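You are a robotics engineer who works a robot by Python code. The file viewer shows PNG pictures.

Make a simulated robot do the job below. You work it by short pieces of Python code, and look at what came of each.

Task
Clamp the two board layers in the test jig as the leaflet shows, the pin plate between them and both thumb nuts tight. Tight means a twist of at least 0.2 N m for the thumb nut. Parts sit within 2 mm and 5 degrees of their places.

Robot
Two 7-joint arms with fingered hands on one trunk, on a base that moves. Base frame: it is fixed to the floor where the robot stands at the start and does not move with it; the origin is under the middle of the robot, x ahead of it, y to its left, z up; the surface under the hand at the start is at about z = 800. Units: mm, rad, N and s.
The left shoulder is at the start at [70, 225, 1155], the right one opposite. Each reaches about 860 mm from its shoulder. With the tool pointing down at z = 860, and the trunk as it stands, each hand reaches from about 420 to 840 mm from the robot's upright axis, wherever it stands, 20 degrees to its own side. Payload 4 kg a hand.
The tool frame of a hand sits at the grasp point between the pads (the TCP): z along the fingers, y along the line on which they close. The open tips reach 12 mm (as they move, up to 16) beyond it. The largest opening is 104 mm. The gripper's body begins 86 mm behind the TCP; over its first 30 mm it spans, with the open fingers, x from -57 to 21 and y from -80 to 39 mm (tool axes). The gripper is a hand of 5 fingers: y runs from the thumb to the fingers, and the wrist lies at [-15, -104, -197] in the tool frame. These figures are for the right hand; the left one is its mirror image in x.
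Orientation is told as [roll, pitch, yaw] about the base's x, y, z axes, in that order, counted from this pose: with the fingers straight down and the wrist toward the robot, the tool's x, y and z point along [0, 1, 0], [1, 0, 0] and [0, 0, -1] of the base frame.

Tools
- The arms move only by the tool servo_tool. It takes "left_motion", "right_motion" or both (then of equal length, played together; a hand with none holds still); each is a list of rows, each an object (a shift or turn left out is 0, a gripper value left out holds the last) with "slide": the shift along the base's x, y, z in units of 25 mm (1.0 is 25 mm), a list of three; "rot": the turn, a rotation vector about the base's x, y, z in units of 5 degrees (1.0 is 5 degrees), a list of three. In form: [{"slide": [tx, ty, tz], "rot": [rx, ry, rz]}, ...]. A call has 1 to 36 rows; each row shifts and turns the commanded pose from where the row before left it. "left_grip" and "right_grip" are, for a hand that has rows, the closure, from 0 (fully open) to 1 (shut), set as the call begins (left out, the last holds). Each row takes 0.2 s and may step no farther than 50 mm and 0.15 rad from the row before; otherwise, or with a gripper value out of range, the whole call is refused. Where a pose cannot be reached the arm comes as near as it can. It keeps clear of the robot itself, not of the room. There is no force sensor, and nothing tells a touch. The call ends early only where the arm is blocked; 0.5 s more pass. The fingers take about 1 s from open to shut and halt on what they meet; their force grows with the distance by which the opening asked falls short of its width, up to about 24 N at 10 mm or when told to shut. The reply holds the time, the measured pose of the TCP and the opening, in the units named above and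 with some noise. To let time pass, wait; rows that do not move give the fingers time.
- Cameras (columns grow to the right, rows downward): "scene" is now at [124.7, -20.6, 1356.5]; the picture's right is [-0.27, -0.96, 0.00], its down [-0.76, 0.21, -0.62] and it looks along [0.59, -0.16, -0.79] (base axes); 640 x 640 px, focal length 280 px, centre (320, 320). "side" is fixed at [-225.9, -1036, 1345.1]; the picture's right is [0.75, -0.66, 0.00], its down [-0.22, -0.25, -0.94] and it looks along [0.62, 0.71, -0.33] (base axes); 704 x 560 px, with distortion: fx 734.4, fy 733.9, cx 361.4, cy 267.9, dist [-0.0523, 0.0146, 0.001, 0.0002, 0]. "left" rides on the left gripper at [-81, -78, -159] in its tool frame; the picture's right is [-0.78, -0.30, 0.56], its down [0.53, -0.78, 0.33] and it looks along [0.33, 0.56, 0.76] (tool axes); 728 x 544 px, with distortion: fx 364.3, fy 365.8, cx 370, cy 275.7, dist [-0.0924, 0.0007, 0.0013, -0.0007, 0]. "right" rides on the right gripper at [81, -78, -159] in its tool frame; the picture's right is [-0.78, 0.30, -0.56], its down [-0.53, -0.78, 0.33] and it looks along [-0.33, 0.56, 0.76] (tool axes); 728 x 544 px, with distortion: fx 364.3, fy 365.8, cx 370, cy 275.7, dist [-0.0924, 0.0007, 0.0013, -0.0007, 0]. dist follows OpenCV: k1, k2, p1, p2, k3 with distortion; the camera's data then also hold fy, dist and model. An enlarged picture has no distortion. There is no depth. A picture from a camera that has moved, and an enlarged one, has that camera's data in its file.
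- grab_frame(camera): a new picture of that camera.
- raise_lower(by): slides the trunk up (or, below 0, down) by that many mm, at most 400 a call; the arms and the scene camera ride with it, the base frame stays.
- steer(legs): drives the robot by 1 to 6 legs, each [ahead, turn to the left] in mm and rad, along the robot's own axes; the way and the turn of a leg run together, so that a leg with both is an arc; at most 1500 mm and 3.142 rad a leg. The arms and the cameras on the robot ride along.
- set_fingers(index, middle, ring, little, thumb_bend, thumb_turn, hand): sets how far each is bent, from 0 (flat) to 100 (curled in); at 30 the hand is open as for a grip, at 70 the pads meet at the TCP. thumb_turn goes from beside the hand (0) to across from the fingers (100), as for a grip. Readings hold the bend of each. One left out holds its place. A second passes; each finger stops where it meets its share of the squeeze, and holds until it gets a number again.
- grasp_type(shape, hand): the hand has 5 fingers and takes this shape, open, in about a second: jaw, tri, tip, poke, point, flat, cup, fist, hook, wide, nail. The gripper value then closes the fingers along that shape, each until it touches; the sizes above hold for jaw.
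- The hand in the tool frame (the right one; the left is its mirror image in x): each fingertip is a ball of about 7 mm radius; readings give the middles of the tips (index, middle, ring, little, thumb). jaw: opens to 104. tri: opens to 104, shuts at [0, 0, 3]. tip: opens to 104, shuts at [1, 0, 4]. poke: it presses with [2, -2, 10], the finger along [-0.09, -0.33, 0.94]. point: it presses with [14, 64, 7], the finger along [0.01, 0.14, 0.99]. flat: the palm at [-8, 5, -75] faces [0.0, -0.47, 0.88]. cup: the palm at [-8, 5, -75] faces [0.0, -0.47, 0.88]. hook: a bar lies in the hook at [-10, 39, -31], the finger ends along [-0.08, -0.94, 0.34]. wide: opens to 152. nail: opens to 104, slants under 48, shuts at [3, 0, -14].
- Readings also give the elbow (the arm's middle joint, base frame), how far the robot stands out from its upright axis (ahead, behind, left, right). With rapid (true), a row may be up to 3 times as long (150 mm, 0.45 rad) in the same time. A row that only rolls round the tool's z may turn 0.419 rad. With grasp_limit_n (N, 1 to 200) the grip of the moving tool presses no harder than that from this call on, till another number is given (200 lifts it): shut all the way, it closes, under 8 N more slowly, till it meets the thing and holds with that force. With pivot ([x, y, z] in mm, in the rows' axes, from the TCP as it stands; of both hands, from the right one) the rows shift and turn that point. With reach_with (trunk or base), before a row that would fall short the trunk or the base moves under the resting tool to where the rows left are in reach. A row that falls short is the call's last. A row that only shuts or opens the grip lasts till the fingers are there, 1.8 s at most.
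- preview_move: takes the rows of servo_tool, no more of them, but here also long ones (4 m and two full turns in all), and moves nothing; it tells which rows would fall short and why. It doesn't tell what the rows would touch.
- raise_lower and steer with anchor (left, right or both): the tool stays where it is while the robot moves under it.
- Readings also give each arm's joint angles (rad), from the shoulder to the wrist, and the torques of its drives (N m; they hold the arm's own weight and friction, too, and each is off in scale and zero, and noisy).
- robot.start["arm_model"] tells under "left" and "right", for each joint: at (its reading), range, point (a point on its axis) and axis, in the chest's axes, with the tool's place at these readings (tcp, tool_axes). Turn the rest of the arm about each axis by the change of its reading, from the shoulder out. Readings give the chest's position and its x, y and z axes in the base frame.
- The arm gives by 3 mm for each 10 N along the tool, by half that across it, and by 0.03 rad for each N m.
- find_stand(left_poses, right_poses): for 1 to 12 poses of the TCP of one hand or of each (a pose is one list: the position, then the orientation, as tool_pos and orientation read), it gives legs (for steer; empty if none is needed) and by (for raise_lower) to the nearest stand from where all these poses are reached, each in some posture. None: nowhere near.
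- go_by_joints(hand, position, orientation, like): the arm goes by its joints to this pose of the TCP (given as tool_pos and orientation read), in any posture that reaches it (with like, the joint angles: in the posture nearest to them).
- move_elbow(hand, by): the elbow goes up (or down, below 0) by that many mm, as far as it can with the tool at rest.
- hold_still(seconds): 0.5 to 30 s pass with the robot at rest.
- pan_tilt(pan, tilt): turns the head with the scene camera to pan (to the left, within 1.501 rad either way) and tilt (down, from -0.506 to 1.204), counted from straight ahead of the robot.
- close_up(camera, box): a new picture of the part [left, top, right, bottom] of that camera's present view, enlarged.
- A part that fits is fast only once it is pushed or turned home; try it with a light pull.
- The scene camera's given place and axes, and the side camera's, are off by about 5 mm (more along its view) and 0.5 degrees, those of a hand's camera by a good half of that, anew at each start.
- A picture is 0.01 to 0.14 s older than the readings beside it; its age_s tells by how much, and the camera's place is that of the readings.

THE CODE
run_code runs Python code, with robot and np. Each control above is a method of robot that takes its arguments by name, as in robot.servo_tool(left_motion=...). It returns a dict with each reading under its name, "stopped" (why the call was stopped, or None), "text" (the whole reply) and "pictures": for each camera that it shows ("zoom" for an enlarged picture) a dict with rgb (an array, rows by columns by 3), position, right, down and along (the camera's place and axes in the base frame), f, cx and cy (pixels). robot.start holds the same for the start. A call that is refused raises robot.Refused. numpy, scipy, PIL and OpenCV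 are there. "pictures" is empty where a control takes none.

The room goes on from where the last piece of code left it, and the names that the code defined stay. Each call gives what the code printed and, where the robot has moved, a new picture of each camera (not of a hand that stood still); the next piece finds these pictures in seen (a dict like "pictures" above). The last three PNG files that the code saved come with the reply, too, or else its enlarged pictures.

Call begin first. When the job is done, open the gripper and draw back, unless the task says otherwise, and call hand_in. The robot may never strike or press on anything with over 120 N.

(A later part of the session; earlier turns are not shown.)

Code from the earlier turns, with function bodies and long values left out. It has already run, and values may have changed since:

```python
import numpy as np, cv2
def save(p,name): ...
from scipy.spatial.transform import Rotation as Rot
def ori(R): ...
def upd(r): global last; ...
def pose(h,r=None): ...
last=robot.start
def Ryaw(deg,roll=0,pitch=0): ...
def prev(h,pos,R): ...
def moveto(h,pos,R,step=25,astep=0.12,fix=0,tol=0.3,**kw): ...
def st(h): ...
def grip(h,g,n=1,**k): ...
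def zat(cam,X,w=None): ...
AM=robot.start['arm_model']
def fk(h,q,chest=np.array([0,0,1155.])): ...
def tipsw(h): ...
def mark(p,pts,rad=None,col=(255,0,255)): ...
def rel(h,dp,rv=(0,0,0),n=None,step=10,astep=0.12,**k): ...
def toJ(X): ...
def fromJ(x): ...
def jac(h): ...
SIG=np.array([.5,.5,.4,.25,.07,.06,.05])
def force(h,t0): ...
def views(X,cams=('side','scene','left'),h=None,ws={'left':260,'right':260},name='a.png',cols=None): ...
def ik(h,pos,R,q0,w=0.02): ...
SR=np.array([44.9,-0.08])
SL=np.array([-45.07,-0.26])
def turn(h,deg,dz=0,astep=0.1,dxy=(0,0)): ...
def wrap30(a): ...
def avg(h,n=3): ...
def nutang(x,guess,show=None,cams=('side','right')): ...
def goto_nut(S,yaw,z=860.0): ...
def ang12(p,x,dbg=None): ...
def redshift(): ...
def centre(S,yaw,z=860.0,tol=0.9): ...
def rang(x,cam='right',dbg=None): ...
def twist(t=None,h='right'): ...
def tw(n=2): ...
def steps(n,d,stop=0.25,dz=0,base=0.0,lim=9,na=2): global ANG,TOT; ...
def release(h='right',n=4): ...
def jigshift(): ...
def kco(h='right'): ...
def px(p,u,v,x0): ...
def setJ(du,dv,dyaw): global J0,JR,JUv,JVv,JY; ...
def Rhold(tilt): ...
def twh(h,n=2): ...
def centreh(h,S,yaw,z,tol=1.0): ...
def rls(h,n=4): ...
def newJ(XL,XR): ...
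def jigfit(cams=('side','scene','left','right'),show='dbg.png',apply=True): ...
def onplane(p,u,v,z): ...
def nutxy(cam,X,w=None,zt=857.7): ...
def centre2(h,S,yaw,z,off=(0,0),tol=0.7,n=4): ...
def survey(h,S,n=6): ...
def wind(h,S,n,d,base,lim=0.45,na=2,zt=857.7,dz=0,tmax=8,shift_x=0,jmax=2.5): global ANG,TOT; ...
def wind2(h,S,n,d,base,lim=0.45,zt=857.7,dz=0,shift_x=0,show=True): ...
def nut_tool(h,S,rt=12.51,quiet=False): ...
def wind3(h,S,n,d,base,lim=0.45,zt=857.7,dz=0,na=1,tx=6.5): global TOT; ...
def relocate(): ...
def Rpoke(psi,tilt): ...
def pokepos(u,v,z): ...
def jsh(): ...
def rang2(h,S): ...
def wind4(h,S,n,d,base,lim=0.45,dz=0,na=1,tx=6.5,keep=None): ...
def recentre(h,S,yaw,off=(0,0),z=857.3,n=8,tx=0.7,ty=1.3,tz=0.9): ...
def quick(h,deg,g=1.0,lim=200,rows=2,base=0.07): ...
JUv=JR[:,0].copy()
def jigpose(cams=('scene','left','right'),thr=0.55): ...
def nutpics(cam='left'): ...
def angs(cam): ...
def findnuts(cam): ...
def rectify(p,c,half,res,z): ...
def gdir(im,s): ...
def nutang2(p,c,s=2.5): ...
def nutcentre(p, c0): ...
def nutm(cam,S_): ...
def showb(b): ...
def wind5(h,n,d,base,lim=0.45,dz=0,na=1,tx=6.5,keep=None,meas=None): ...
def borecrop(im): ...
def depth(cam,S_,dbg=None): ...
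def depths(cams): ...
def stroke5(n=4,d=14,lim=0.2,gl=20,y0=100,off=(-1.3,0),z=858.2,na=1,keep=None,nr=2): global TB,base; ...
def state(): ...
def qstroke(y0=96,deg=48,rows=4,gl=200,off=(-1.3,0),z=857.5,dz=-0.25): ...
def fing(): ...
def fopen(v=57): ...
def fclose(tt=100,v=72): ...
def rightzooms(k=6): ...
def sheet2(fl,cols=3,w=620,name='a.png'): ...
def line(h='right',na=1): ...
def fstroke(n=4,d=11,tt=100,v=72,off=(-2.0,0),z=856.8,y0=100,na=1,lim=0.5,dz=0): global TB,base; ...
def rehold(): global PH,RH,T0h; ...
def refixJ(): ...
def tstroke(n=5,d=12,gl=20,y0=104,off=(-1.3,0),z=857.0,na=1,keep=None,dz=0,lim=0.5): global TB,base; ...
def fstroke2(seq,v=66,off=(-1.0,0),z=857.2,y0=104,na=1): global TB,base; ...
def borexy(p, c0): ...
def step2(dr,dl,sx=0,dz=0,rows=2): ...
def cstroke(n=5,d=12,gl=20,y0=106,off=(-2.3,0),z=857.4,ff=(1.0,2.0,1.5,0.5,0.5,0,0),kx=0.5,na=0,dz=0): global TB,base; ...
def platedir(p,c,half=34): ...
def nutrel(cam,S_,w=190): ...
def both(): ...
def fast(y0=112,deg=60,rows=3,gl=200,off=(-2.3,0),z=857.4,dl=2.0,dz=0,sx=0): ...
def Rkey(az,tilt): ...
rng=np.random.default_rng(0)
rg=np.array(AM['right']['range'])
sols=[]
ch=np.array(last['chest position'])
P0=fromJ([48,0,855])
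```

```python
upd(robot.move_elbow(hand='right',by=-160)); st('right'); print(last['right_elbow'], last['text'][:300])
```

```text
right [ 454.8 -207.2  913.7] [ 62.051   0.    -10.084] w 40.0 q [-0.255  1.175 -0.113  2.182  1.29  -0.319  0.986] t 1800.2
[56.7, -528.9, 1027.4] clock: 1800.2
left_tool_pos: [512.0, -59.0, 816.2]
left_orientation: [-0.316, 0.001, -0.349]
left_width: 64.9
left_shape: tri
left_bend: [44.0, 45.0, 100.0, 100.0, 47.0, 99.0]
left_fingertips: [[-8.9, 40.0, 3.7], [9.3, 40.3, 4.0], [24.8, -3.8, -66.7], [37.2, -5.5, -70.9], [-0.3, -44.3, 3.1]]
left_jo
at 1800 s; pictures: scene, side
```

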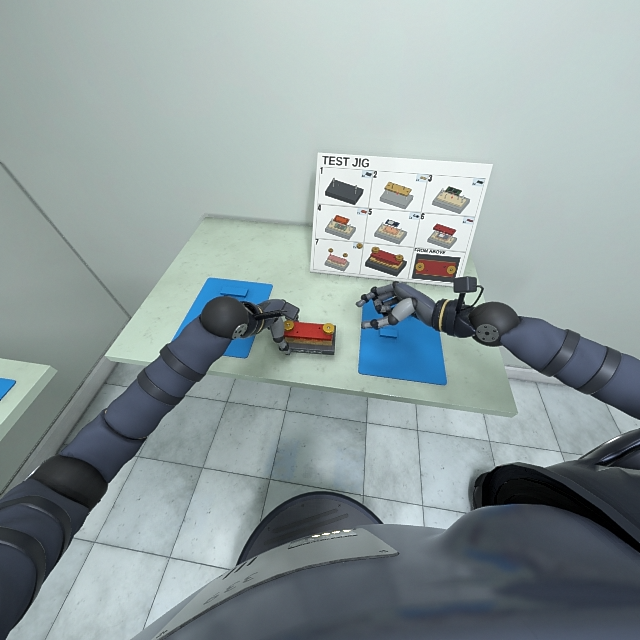

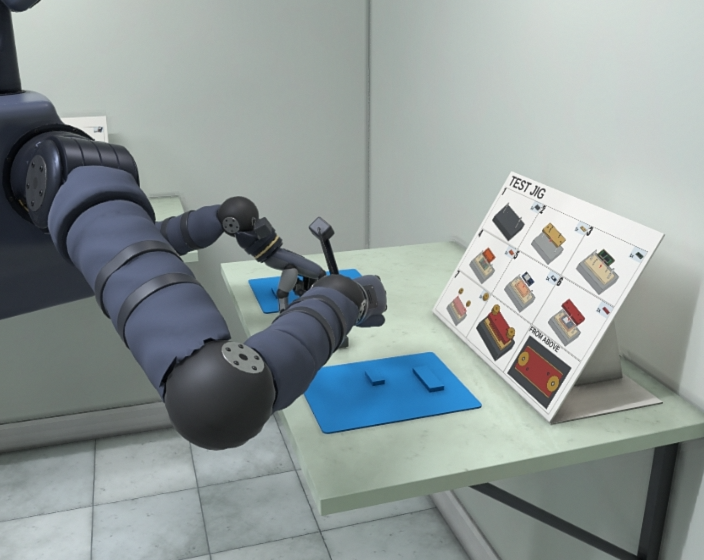

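```python
def keypos(R_,X,dz=0): return X+[0,0,dz]-R_@np.array([0.3,0,3.4])
refixJ()
NZ=853.2
RK=Rkey(15,62); NX=fromJ([SR[0],SR[1]+.8,NZ])
moveto('right',keypos(RK,NX,45)+JUv*25,RK,step=15)
moveto('right',keypos(RK,NX,22),RK,step=10,fix=1)
st('right'); print(last['right_elbow'])
X,t=nut_tool('right',SR); print(toJ(X).round(1)); print(np.array([toJ(t) for t in tipsw('right')]).round(1))
def views2(X,h,cams=('scene','left','right'),ws={'left':240,'right':240},name='a.png'):
    ims=[]
    for cam in cams:
        p=zat(cam,X,ws.get(cam)); im=mark(p,tipsw(h)[[0,4]],7); H=480
        ims.append(cv2.resize(im,(int(im.shape[1]*H/im.shape[0]),H),interpolation=cv2.INTER_AREA))
    save(np.hstack(ims),name)
views2(NX+[0,0,8],'right')
```

```text
J [ 494.049 -100.7      0.   ] -21.198226202051377 moved 4.757775454182579 2.6317737979486218
right [ 479.7 -145.2  878.9] [62.166 -0.115 -6.188] w 40.0 q [ 0.024  0.916 -0.375  2.075  1.138 -0.461  0.946] t 1803.3
[94.7, -480.3, 951.9]
   nut in tool [-17.3  -1.   12.6] by size [-17.8  -0.7  13.4] sc 0.64 r 12.45 yaw -6.2
[ 44.    1.  857.7]
[[ 36.   27.7 876.9]
 [ 91.5  10.4 892.6]
 [106.8  11.7 882.1]
 [117.5  13.5 875.8]
 [ 51.7 -25.1 877.5]]
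at 1803 s; pictures: scene, right, side, a.png
```

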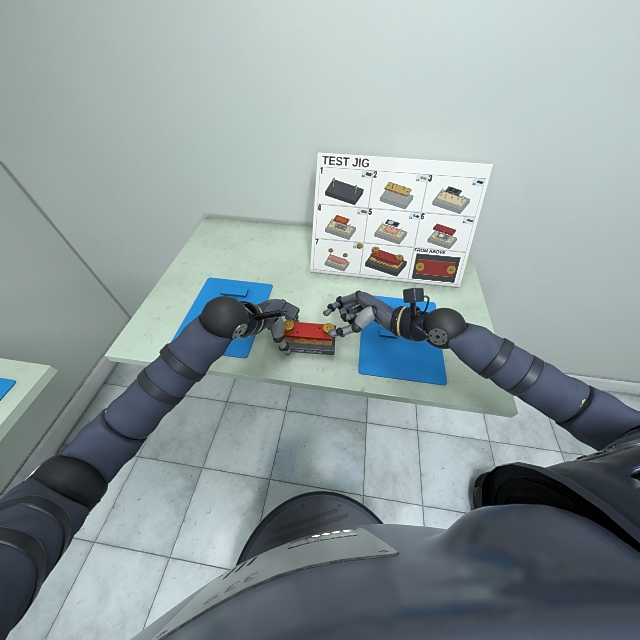

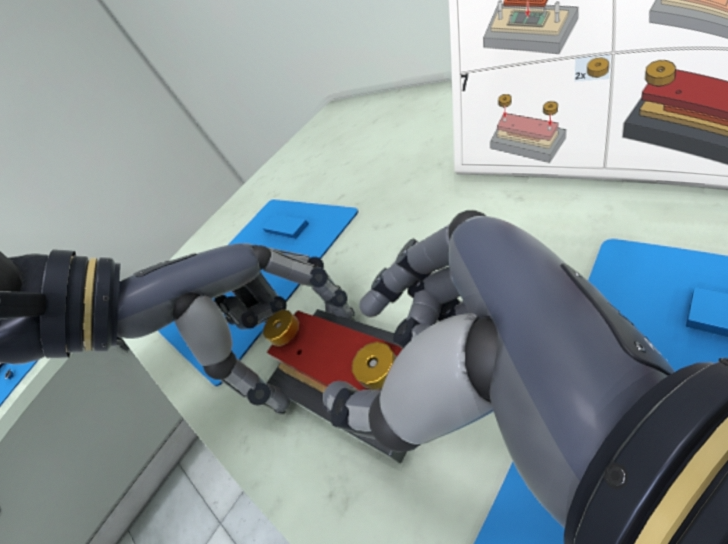

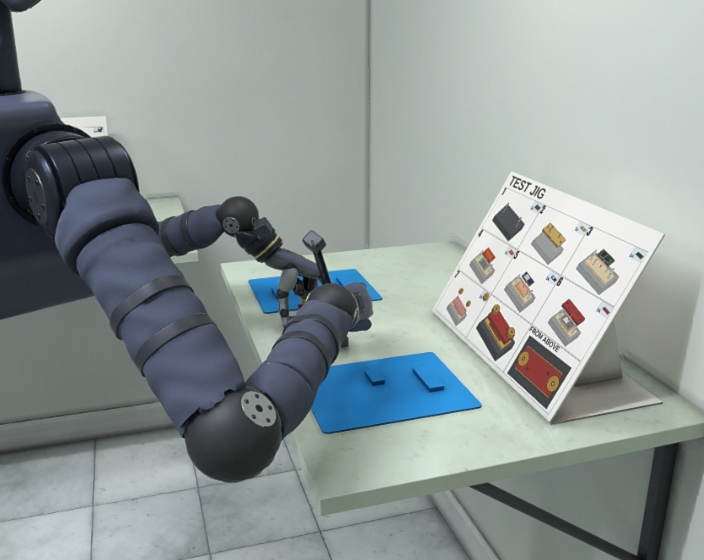

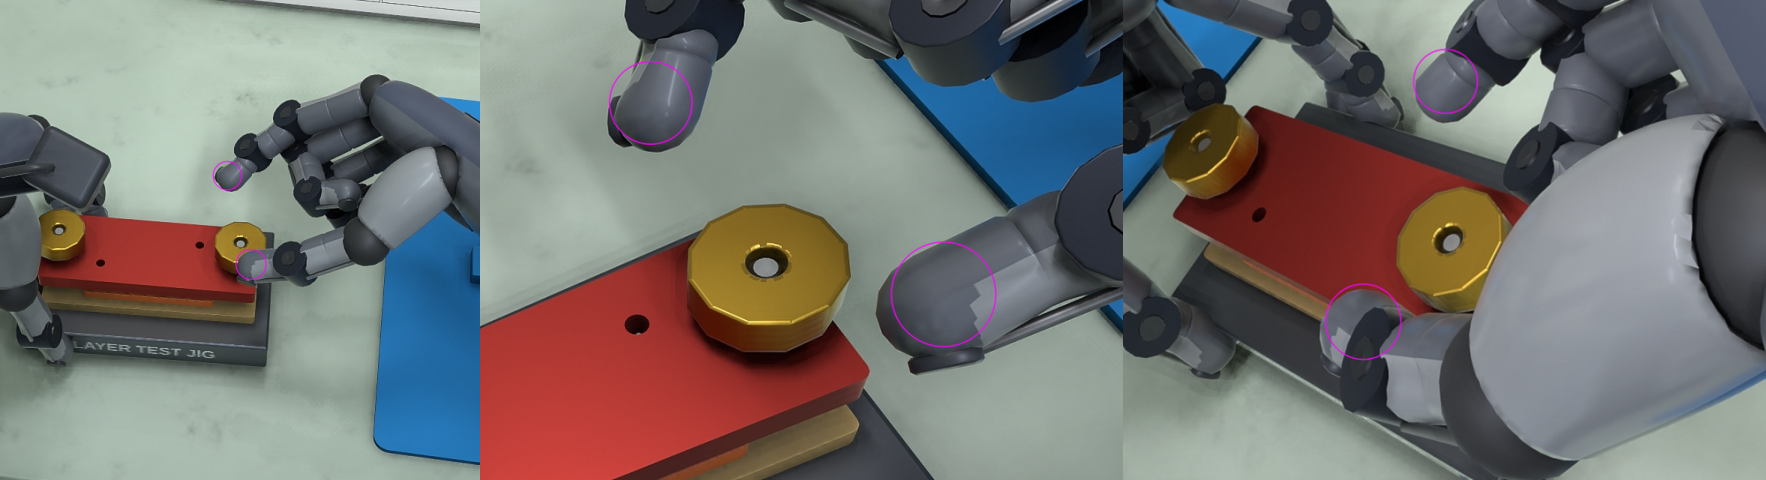

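```python
def kerr(h,S_,z,fwd=0):
    X,t=nut_tool(h,S_,quiet=True); p,R=pose(h); M=p+R@np.array([0.0,0,3.4]); a=R[:,2].copy(); a[2]=0; a/=np.linalg.norm(a)
    return np.r_[(X+a*fwd-M)[:2],z-M[2]]
def kcentre(h,S_,z=853.5,fwd=0,n=7,tol=(1.0,0.8)):
    for k in range(n):
        e=kerr(h,S_,z,fwd)
        if np.linalg.norm(e[:2])<tol[0] and abs(e[2])<tol[1]: break
        rel(h,e*(1.0 if np.abs(e).max()>3.5 else 0.5),step=8)
    else: e=kerr(h,S_,z,fwd)
    print('   centred after',k,'err',e.round(1))
kcentre('right',SR)
grip('right',0.70)
print(np.array([toJ(t) for t in tipsw('right')]).round(1)); nut_tool('right',SR)
print(nutrel('left',SR),nutrel('right',SR))
views2(NX,'right',ws={'left':170,'right':170})
```

```text
centred after 6 err [ 0.4  0.2 -0.8]
[[ 38.9  21.7 853.9]
 [ 93.4   9.6 869.3]
 [109.5  11.3 860. ]
 [120.   13.4 851.9]
 [ 52.  -21.3 854.1]]
   nut in tool [ 3.5 -0.3  2. ] by size [3.2 0.1 2.6] sc 0.70 r 12.46 yaw -6.1
(np.float64(2.9440933227539503), np.float64(-0.10000000000004228), array([43.74 ,  1.539]), np.float64(0.7216968085175288), np.float32(0.805089)) (np.float64(3.244171857833905), np.float64(-4.263256414560602e-14), array([45.31 ,  0.674]), np.float64(0.7388531332999702), np.float32(0.78683925))
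at 1808 s; pictures: scene, right, side, a.png
```

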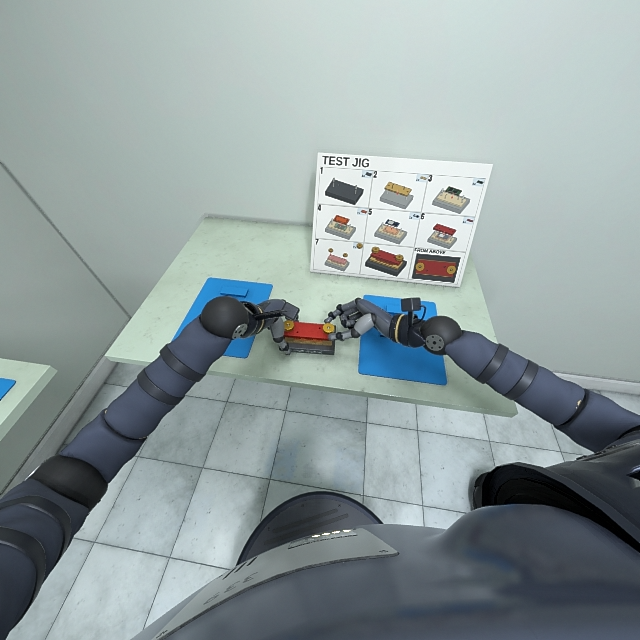

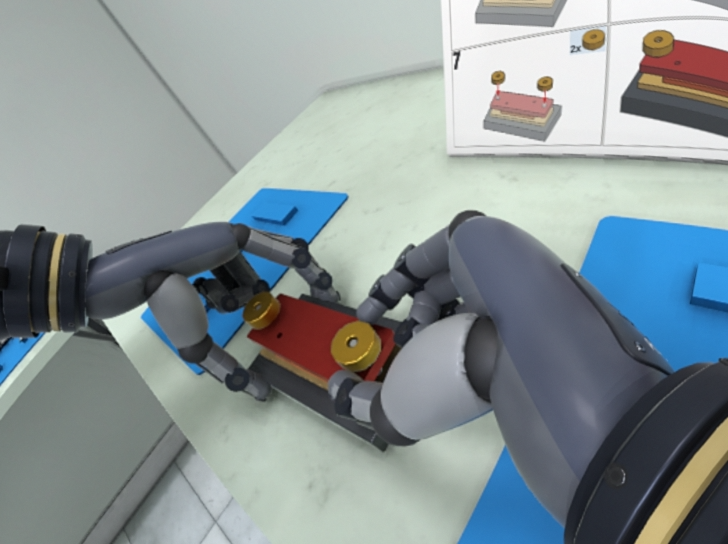

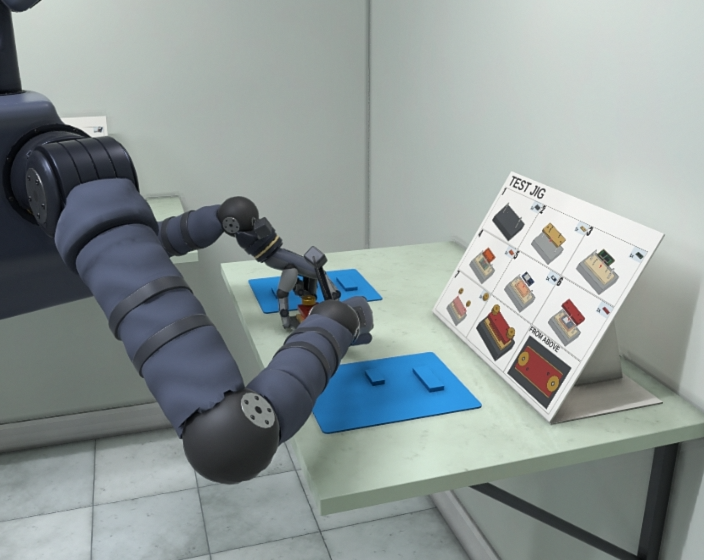

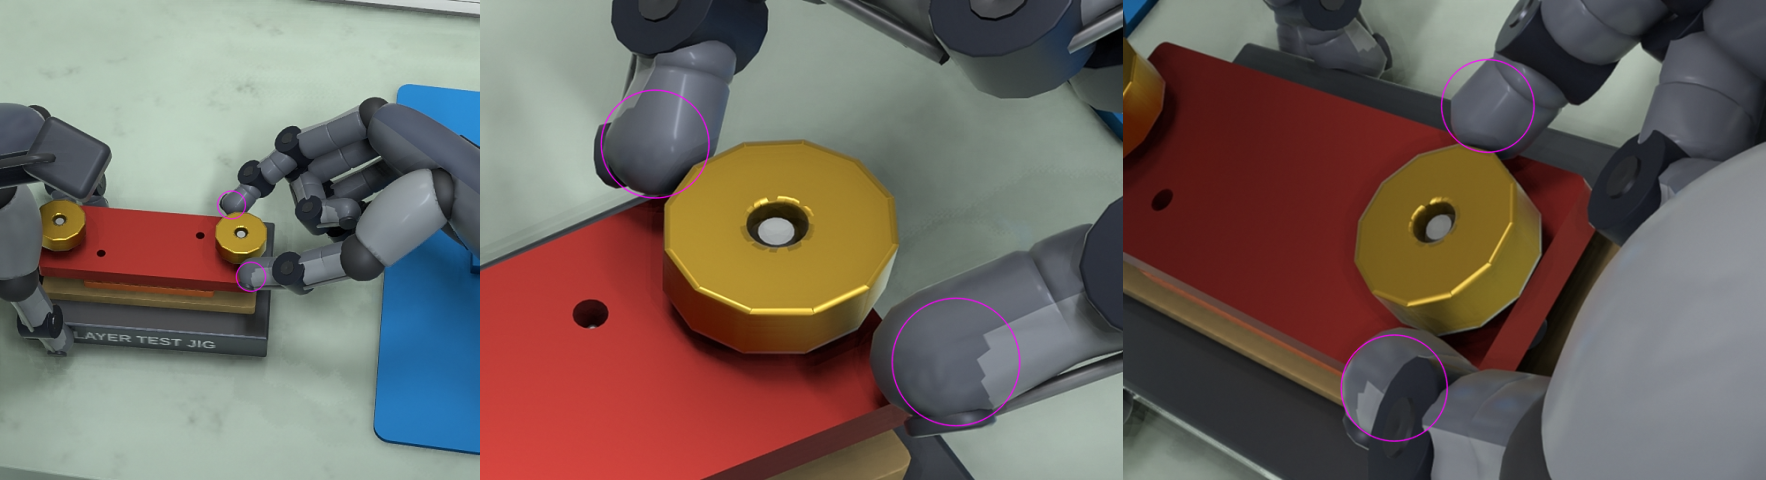

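```python
def wr6(h,T,T0):
    J=jac(h); return np.linalg.lstsq(J.T/SIG[:,None],-(T-T0)/SIG,rcond=None)[0]
def kturn(h,deg,dxy=(0,0),dz=0,rows=1,other=None):
    p,R=pose(h); pv=R@np.array([0,0,3.4]); pv[2]=0
    mv=[{'rot':[0,0,-deg/rows/5],'slide':[dxy[0]/25/rows,dxy[1]/25/rows,dz/25/rows]}]*rows
    return upd(robot.servo_tool(**{h+'_motion':mv},pivot=[float(v) for v in pv]))
def kline(h,S_,o):
    a,pd,c,s,q=nutrel(o,S_); tp=np.array(last[h+'_fingertips'])[[0,4]]; tw=np.array([toJ(t) for t in tipsw(h)[[0,4]]])
    X,t=nut_tool(h,S_,quiet=True)
    print(f'  yaw {np.degrees(last[h+"_orientation"][2]):6.1f} nut {a:5.1f} (q {q:.2f}) plate {pd:4.1f} c {c.round(1)} in tool {t.round(1)} w {last[h+"_width"]} tips {tp.round(1).tolist()} tipz {tw[:,2].round(1)} t {last["clock"]}')
    bad=tp[0][1]<8 or tp[1][1]>-8 or np.abs(tp[:,0]).max()>8
    return a,pd,bad
TK=avg('right',2)[0].mean(0)
grip('right',1.0,grasp_limit_n=20); a,pd,bad=kline('right',SR,'left')
for i in range(4):
    if bad: break
    r=kturn('right',8); a,pd,bad=kline('right',SR,'left'); bad=bad or bool(r['stopped'])
views2(NX,'right',ws={'left':170,'right':170})
grip('right',0.64); kline('right',SR,'left'); print(depth('left',SR)[0],depth('right',SR)[0])
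```

```text
yaw   -6.1 nut   2.8 (q 0.83) plate -0.0 c [43.8  1.6] in tool [ 3.  -0.4  1.4] w 16.6 tips [[0.0, 17.0, 4.2], [0.4, -15.8, 3.6]] tipz [853.8 854.4] t 1810.5
  yaw  -13.8 nut   2.5 (q 0.81) plate -0.1 c [45.2  1.9] in tool [3.4 0.4 0.6] w 16.4 tips [[-0.5, 17.8, 4.4], [-2.1, -15.1, 2.1]] tipz [852.5 852.2] t 1811.1
  yaw  -22.1 nut   2.9 (q 0.83) plate -0.0 c [45.3  1.9] in tool [ 5.2 -0.   4.4] w 16.7 tips [[-0.2, 16.3, 3.4], [-0.9, -15.2, 2.4]] tipz [853.4 853.3] t 1811.7
  yaw  -30.0 nut   2.8 (q 0.81) plate -0.0 c [44.8  3.2] in tool [ 7.3 -2.9  7.9] w 16.2 tips [[0.7, 16.8, 4.0], [-1.4, -16.1, 2.4]] tipz [853.8 852.6] t 1812.3
  yaw  -38.2 nut   4.2 (q 0.83) plate  0.8 c [41.4  4. ] in tool [ 8.8 -1.   9.8] w 12.0 tips [[1.4, 10.8, 3.3], [-0.7, -9.7, 2.1]] tipz [854.3 853. ] t 1813.0
  yaw  -38.1 nut   4.0 (q 0.82) plate  1.2 c [41.4  3.7] in tool [ 7.  -1.3  3.7] w 38.4 tips [[-0.3, 25.4, 3.5], [-0.5, -26.7, 2.9]] tipz [851.4 851.5] t 1814.0
1.4521138687837902 1.4037881021345215
at 1814 s; pictures: scene, right, side, a.png
```

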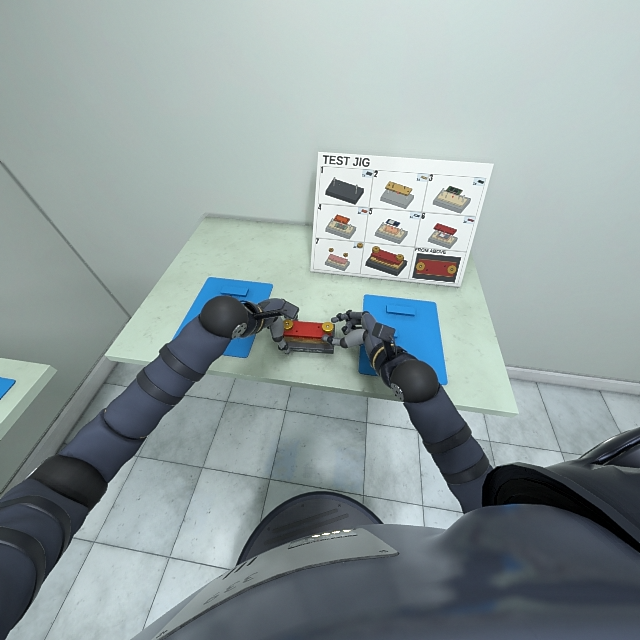

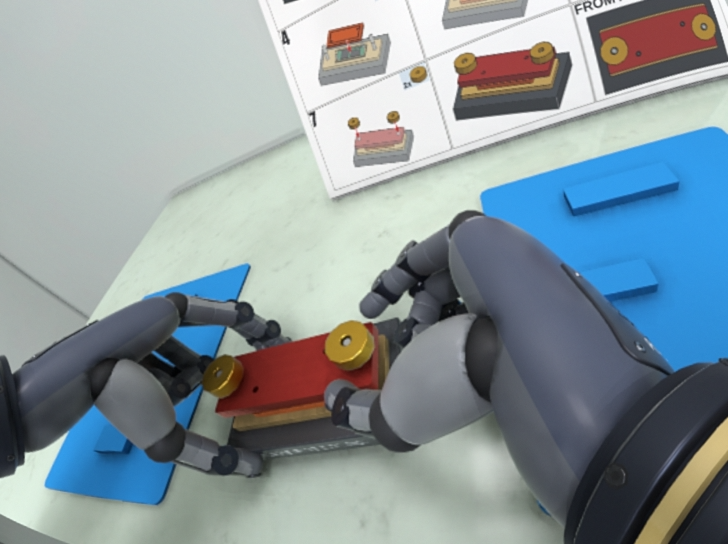

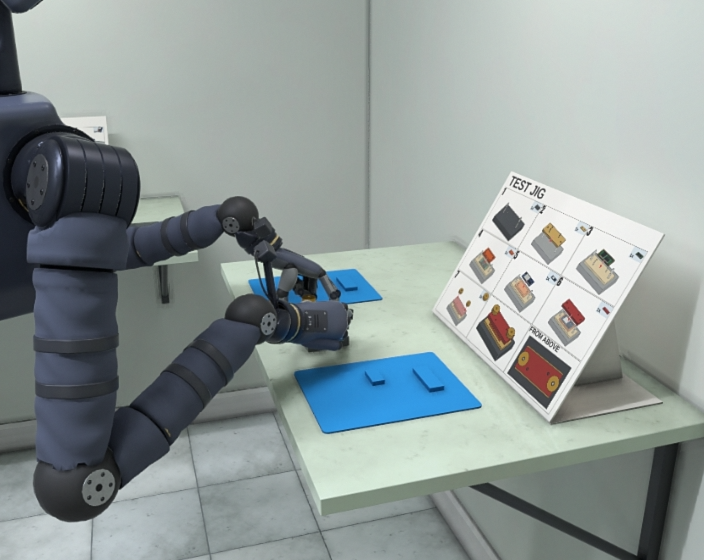

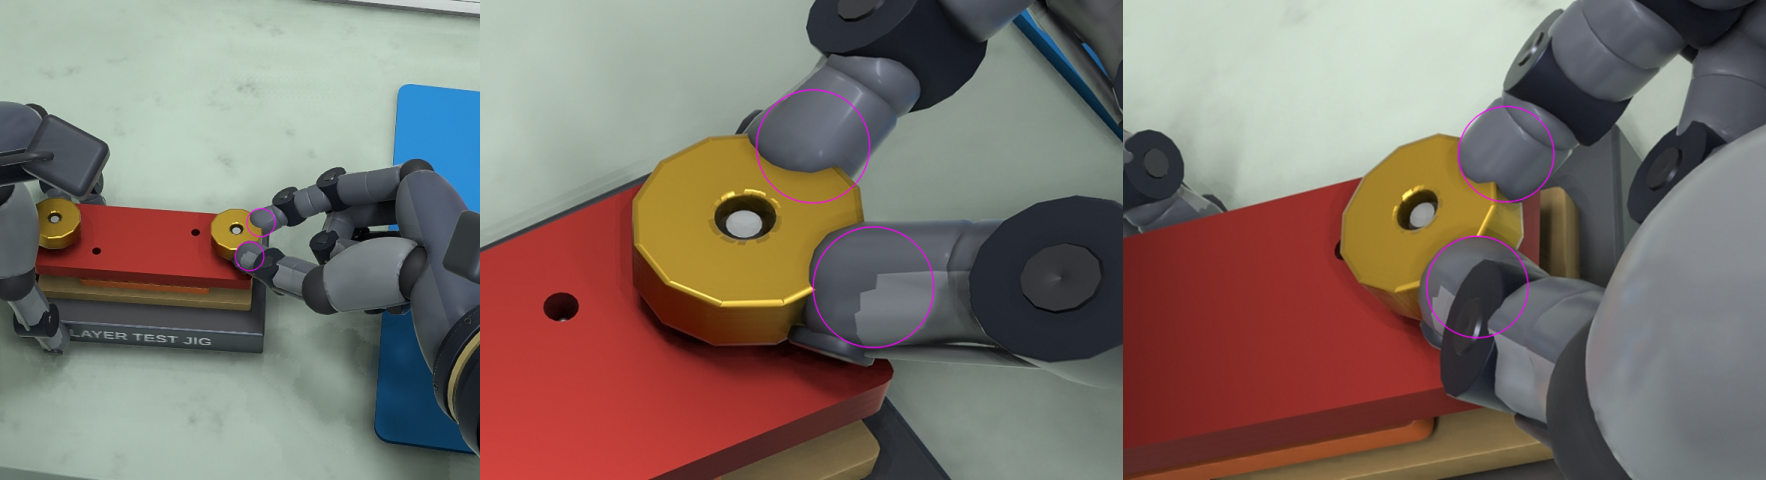

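```python
def refixK(o='left'):
    A=nutm('left',SL); B=nutm('right',SR)
    for dv in ((0,0),(-4,3),(4,3),(-4,-3),(4,-3)):
        B=nutm('right',(SR[0]+dv[0],SR[1]+dv[1]))
        if B[4]>0.5 and B[2]>0.55: break
    newJ(fromJ([A[0][0],A[0][1]-.3,0]),fromJ([B[0][0],B[0][1]-1.0,0]))
def kaz(h,az,tilt):
    R_=Rkey(az,tilt); p,R=pose(h); M=p+R@np.array([0,0,3.4]); moveto(h,M-R_@np.array([0,0,3.4]),R_,astep=0.14)
def kfast(h='right',S_=SR,o='left',az=15,tilt=62,deg=24,rows=2,gl=200,fwd=1.5,z=853.3):
    grip(h,0.62,grasp_limit_n=gl); kaz(h,az,tilt); kcentre(h,S_,z,fwd); grip(h,0.70)
    a0,pd,bad=kline(h,S_,o); p,R=pose(h); pv=R@np.array([0,0,3.4]); a=R[:,2].copy(); a[2]=0; a/=np.linalg.norm(a); pv=pv-a*fwd; pv[2]=0
    r1=robot.servo_tool(**{h+'_motion':[{'slide':[0,0,0]}],h+'_grip':1.0})
    r=robot.servo_tool(**{h+'_motion':[{'rot':[0,0,-deg/rows/5]}]*rows},pivot=[float(v) for v in pv],rapid=True)
    r2=robot.servo_tool(**{h+'_motion':[{'slide':[0,0,0]}],h+'_grip':0.64})
    for x in (r1,r): print('    ',x['stopped'],x['clock'],x[h+'_width'],np.array(x[h+'_fingertips'])[[0,4]].tolist())
    upd(r2); a1,pd,bad=kline(h,S_,o); print('   advance %.1f (mod 30) depth %.2f %.2f'%((a0-a1+4)%30-4,depth(o,S_)[0],depth(h,S_)[0]))
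refixK()
kfast()
views2(fromJ([SR[0],SR[1],853]),'right',ws={'left':170,'right':170})
```

```text
J [496.021 -98.214   0.   ] -20.85634947151371 moved 1.5922578495926676 2.9736505284862886
   centred after 2 err [ 0.9  0.1 -0.4]
  yaw   -5.8 nut   4.4 (q 0.81) plate  0.4 c [44.4  2.4] in tool [ 3.1  0.1 -2.6] w 32.4 tips [[0.7, 22.6, 3.6], [-0.7, -21.4, 2.0]] tipz [852.6 852.4] t 1817.6
     None 1818.9 17.8 [[0.3, 14.9, 4.0], [-1.3, -13.9, 1.8]]
     None 1819.8 15.0 [[2.2, 8.9, 3.3], [-3.7, -11.9, 0.7]]
  yaw  -29.7 nut   3.0 (q 0.84) plate -0.3 c [44.4  2.1] in tool [ 2.7 -1.6 -2.4] w 38.2 tips [[-0.1, 26.5, 4.3], [-0.1, -27.2, 2.1]] tipz [852.1 853.1] t 1821.2
   advance 1.4 (mod 30) depth 1.48 1.42
at 1821 s; pictures: scene, right, side, a.png
```

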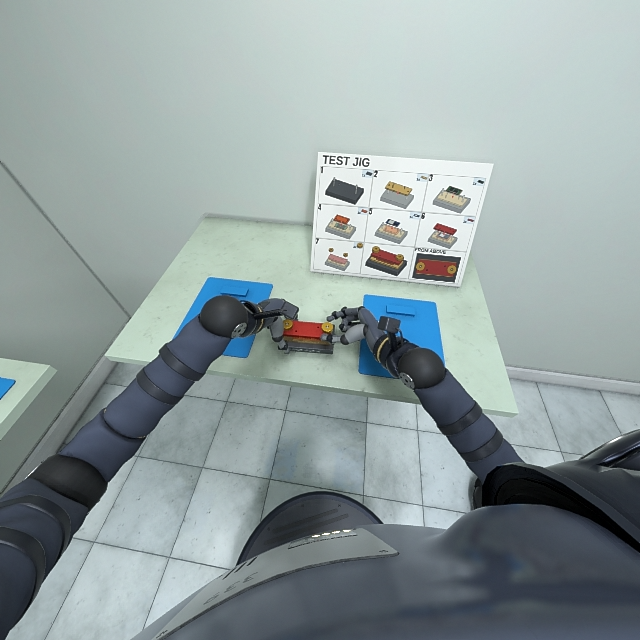

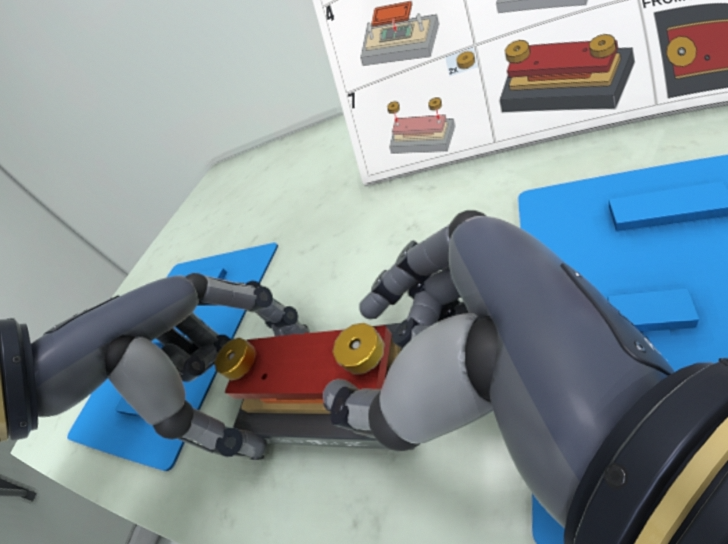

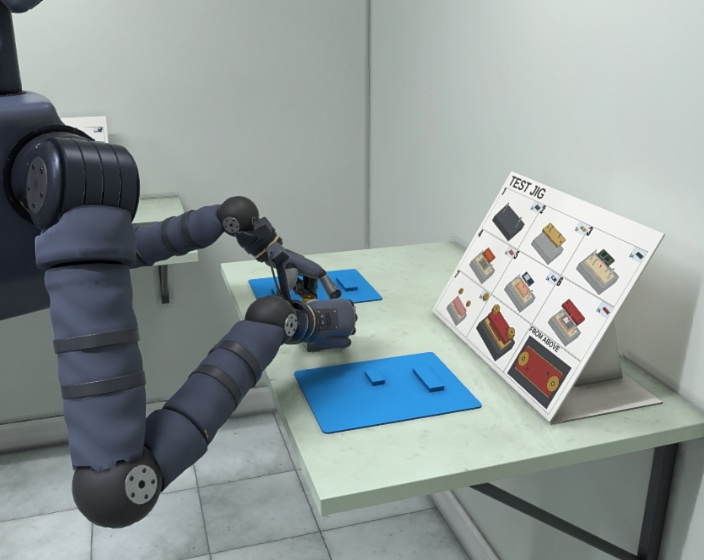

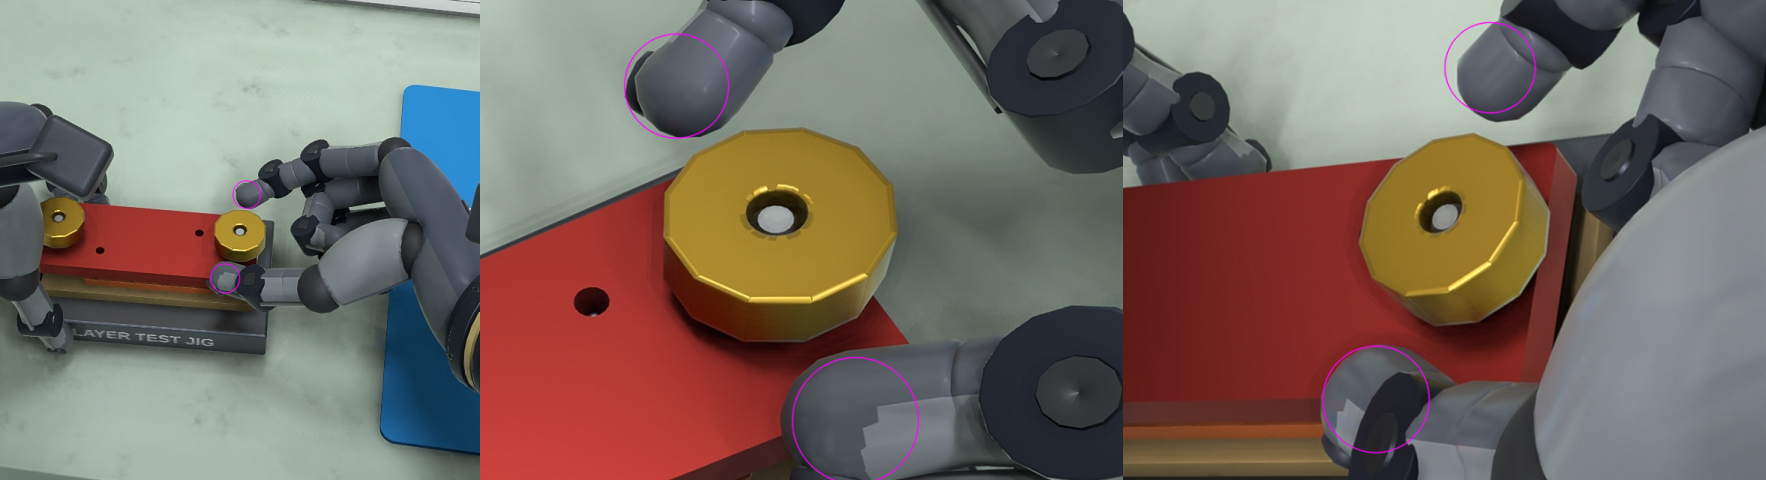

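```python
p,R=pose('right'); a=R[:,2].copy(); a[2]=0; a/=np.linalg.norm(a)
rel('right',-a*30+[0,0,8],step=12)
grip('left',0.1,grasp_limit_n=200)
p,R=pose('left'); rel('left',-R[:,2]*80,step=15)
rel('left',[0,0,20],step=15)
upd(robot.grasp_type(shape='poke',hand='left'))
RP=Rpoke(-55,22)
print(prev('left',pokepos(14,0,895),RP)[:200])
moveto('left',pokepos(-20,0,915),RP,step=20)
moveto('left',pokepos(14,0,880),RP,step=15,fix=1)
st('left'); print(np.array(last['left_fingertips'])); print(np.array([toJ(t) for t in tipsw('left')]).round(1))
jigpose(('scene','right','left'))
ps=views(fromJ([10,0,855]),cams=('scene','left','right'),h='left',ws={'left':330,'right':330})
```

```text
every row is in reach
left fingertips at the last pose, as now bent (base frame): [[493.0, -113.0, 894.0], [496.0, -84.0, 937.0], [510.0, -74.0, 943.0], [521.0, -67.0, 947.0], [477.0, -96.0, 931.0]]
left [ 490.5 -103.6  882.1] [ -0.057 -22.059 -75.802] w 0.0 q [ 0.764  0.318 -0.939  1.738  1.14  -0.93  -0.344] t 1832.2
[[ -3.6   0.3   3.2]
 [  9.2  -4.2 -47.7]
 [ 25.2  -7.3 -55.3]
 [ 36.4  -8.9 -61.7]
 [ -6.9  -3.1 -41.6]]
[[ 10.3  -5.3 879.3]
 [-16.2  -8.2 924.7]
 [-30.    1.6 930.6]
 [-39.7   8.6 935.9]
 [ -4.2 -19.5 919.5]]
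   scene [513.4 -56.3] 0.34 ang 9.3 [ 482.7 -140.6] 0.79 ang 1.3
   right [512.9 -56.9] 0.61 ang 9.5 [ 481.5 -140.9] 0.68 ang 0.6
   left [513.9 -56.5] 0.6 ang 8.4 [ 482.6 -140.7] 0.68 ang 8.5
J [497.121 -98.589   0.   ] -20.534861908082018 moved 1.4957604114146288 3.2951380919179805
at 1832 s; pictures: scene, right, left, side, a.png
```

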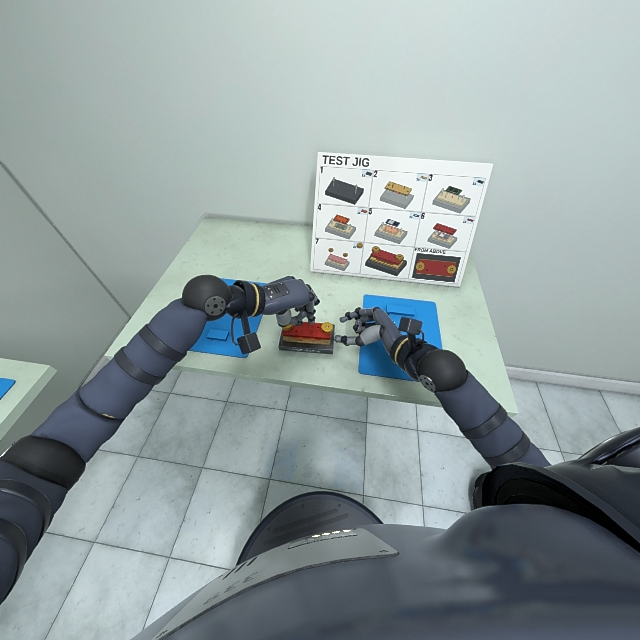

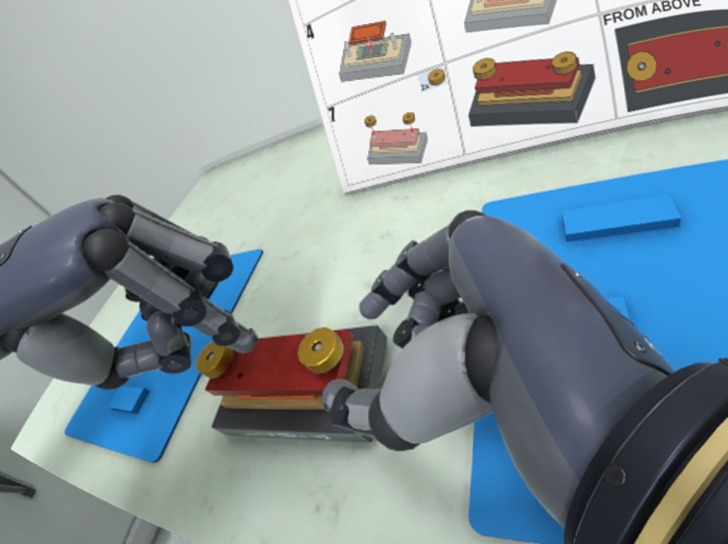

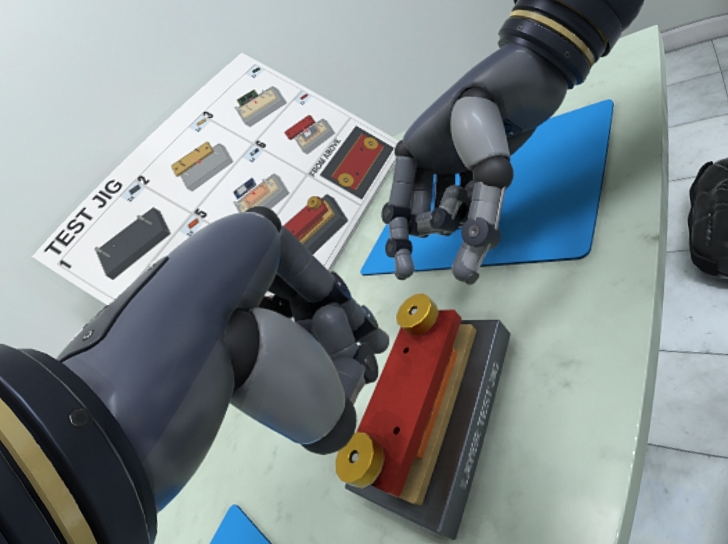

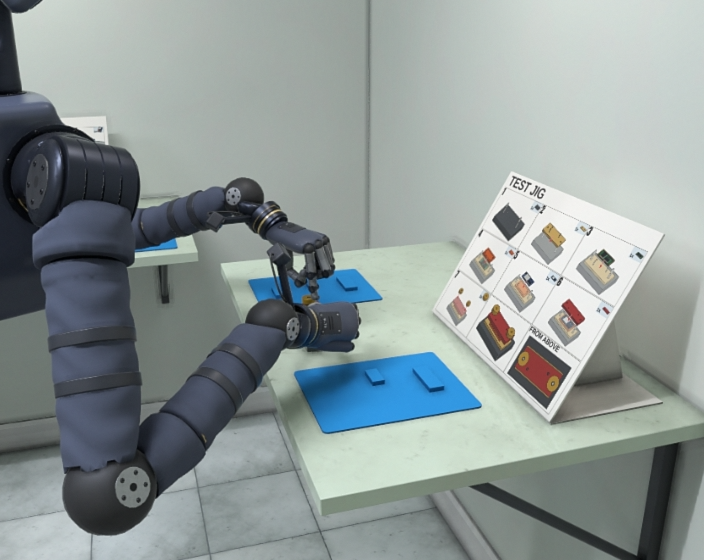

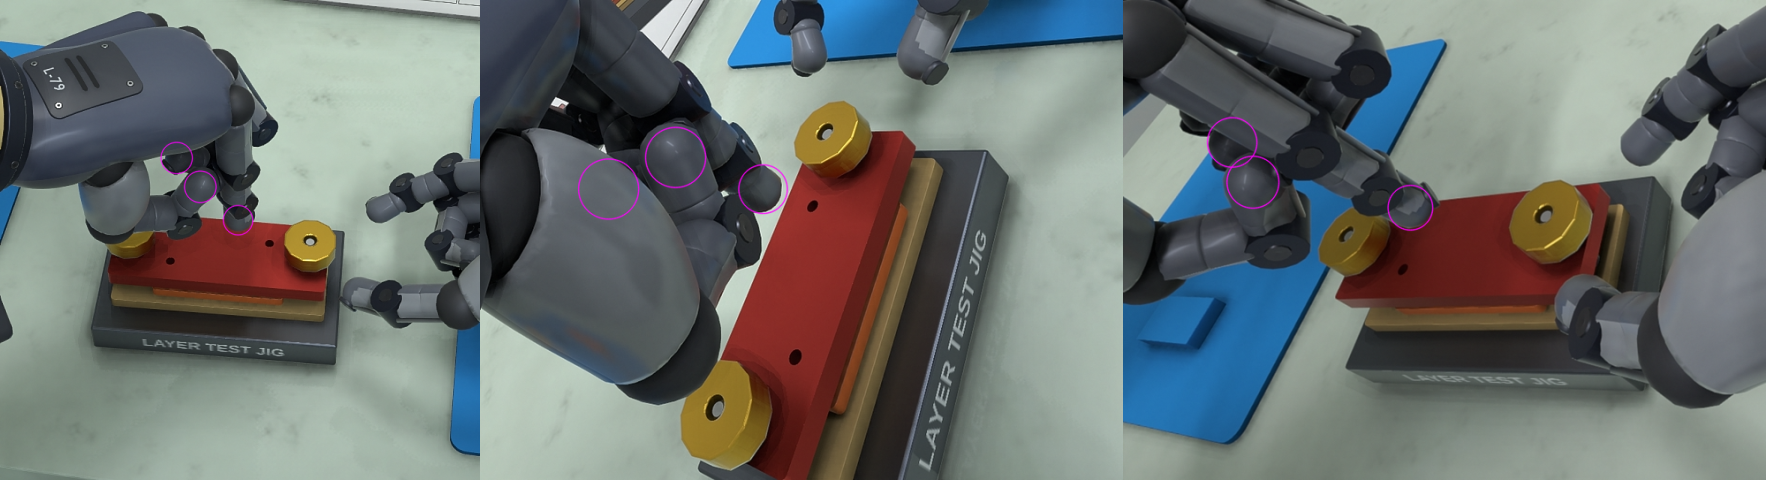

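```python
def tipJ(h): return toJ(tipsw(h)[0])
def press(h,u,v,Fz=23):
    for k in range(2):
        e=fromJ([u,v,856])-tipsw(h)[0]; rel(h,e,step=10)
    T0=avg(h,3)[0].mean(0); print('  tip',tipJ(h).round(1))
    for k in range(14):
        F=force(h,T0)
        if F[2]>Fz-1.5: break
        d=np.r_[np.clip(F[:2]*0.12,-1,1),-np.clip((Fz-F[2])/2.0,0.8,3.0)]
        r=rel(h,d,n=1); print('  ',force(h,T0).round(1),tipJ(h).round(1),last['clock'])
        if r['stopped']: break
    return T0
print(nutrel('right',SR)[0],nutrel('right',SL)[0],depth('right',SR)[0])
T0L=press('left',15,-1)
print(nutrel('right',SR),depth('right',SR)[0])
ps=views(fromJ([20,0,855]),cams=('scene','left','right'),h='left',ws={'left':260,'right':260})
```

```text
3.032356309890787 9.597365379333539 1.334478563288856
  tip [ 14.8  -1.1 854.2]
   [-0.7  1.2  0.8] [ 17.3  -1.  853.5] 1835.6
   [-0.3  0.8  0.6] [ 14.   -2.1 850. ] 1836.1
   [-0.1  1.3  4.5] [ 15.5  -0.3 848.7] 1836.5
   [-0.2  1.1  9.1] [ 15.4  -0.5 848.6] 1837.0
   [-0.1  1.3 11.9] [ 15.5  -0.5 848.5] 1837.4
   [ 0.1  1.7 16.2] [ 14.1  -2.  849. ] 1837.9
   [-0.5  3.8 20.6] [ 13.8  -2.4 848.8] 1838.6
   [-0.2  2.7 22.9] [ 13.4  -3.  847.7] 1839.2
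(np.float64(1.354990434646652), np.float64(0.7999999999999545), array([44.999,  1.226]), np.float64(0.680342184751773), np.float32(0.6995919)) 1.3521372520728634
at 1842 s; pictures: scene, left, side, a.png
```

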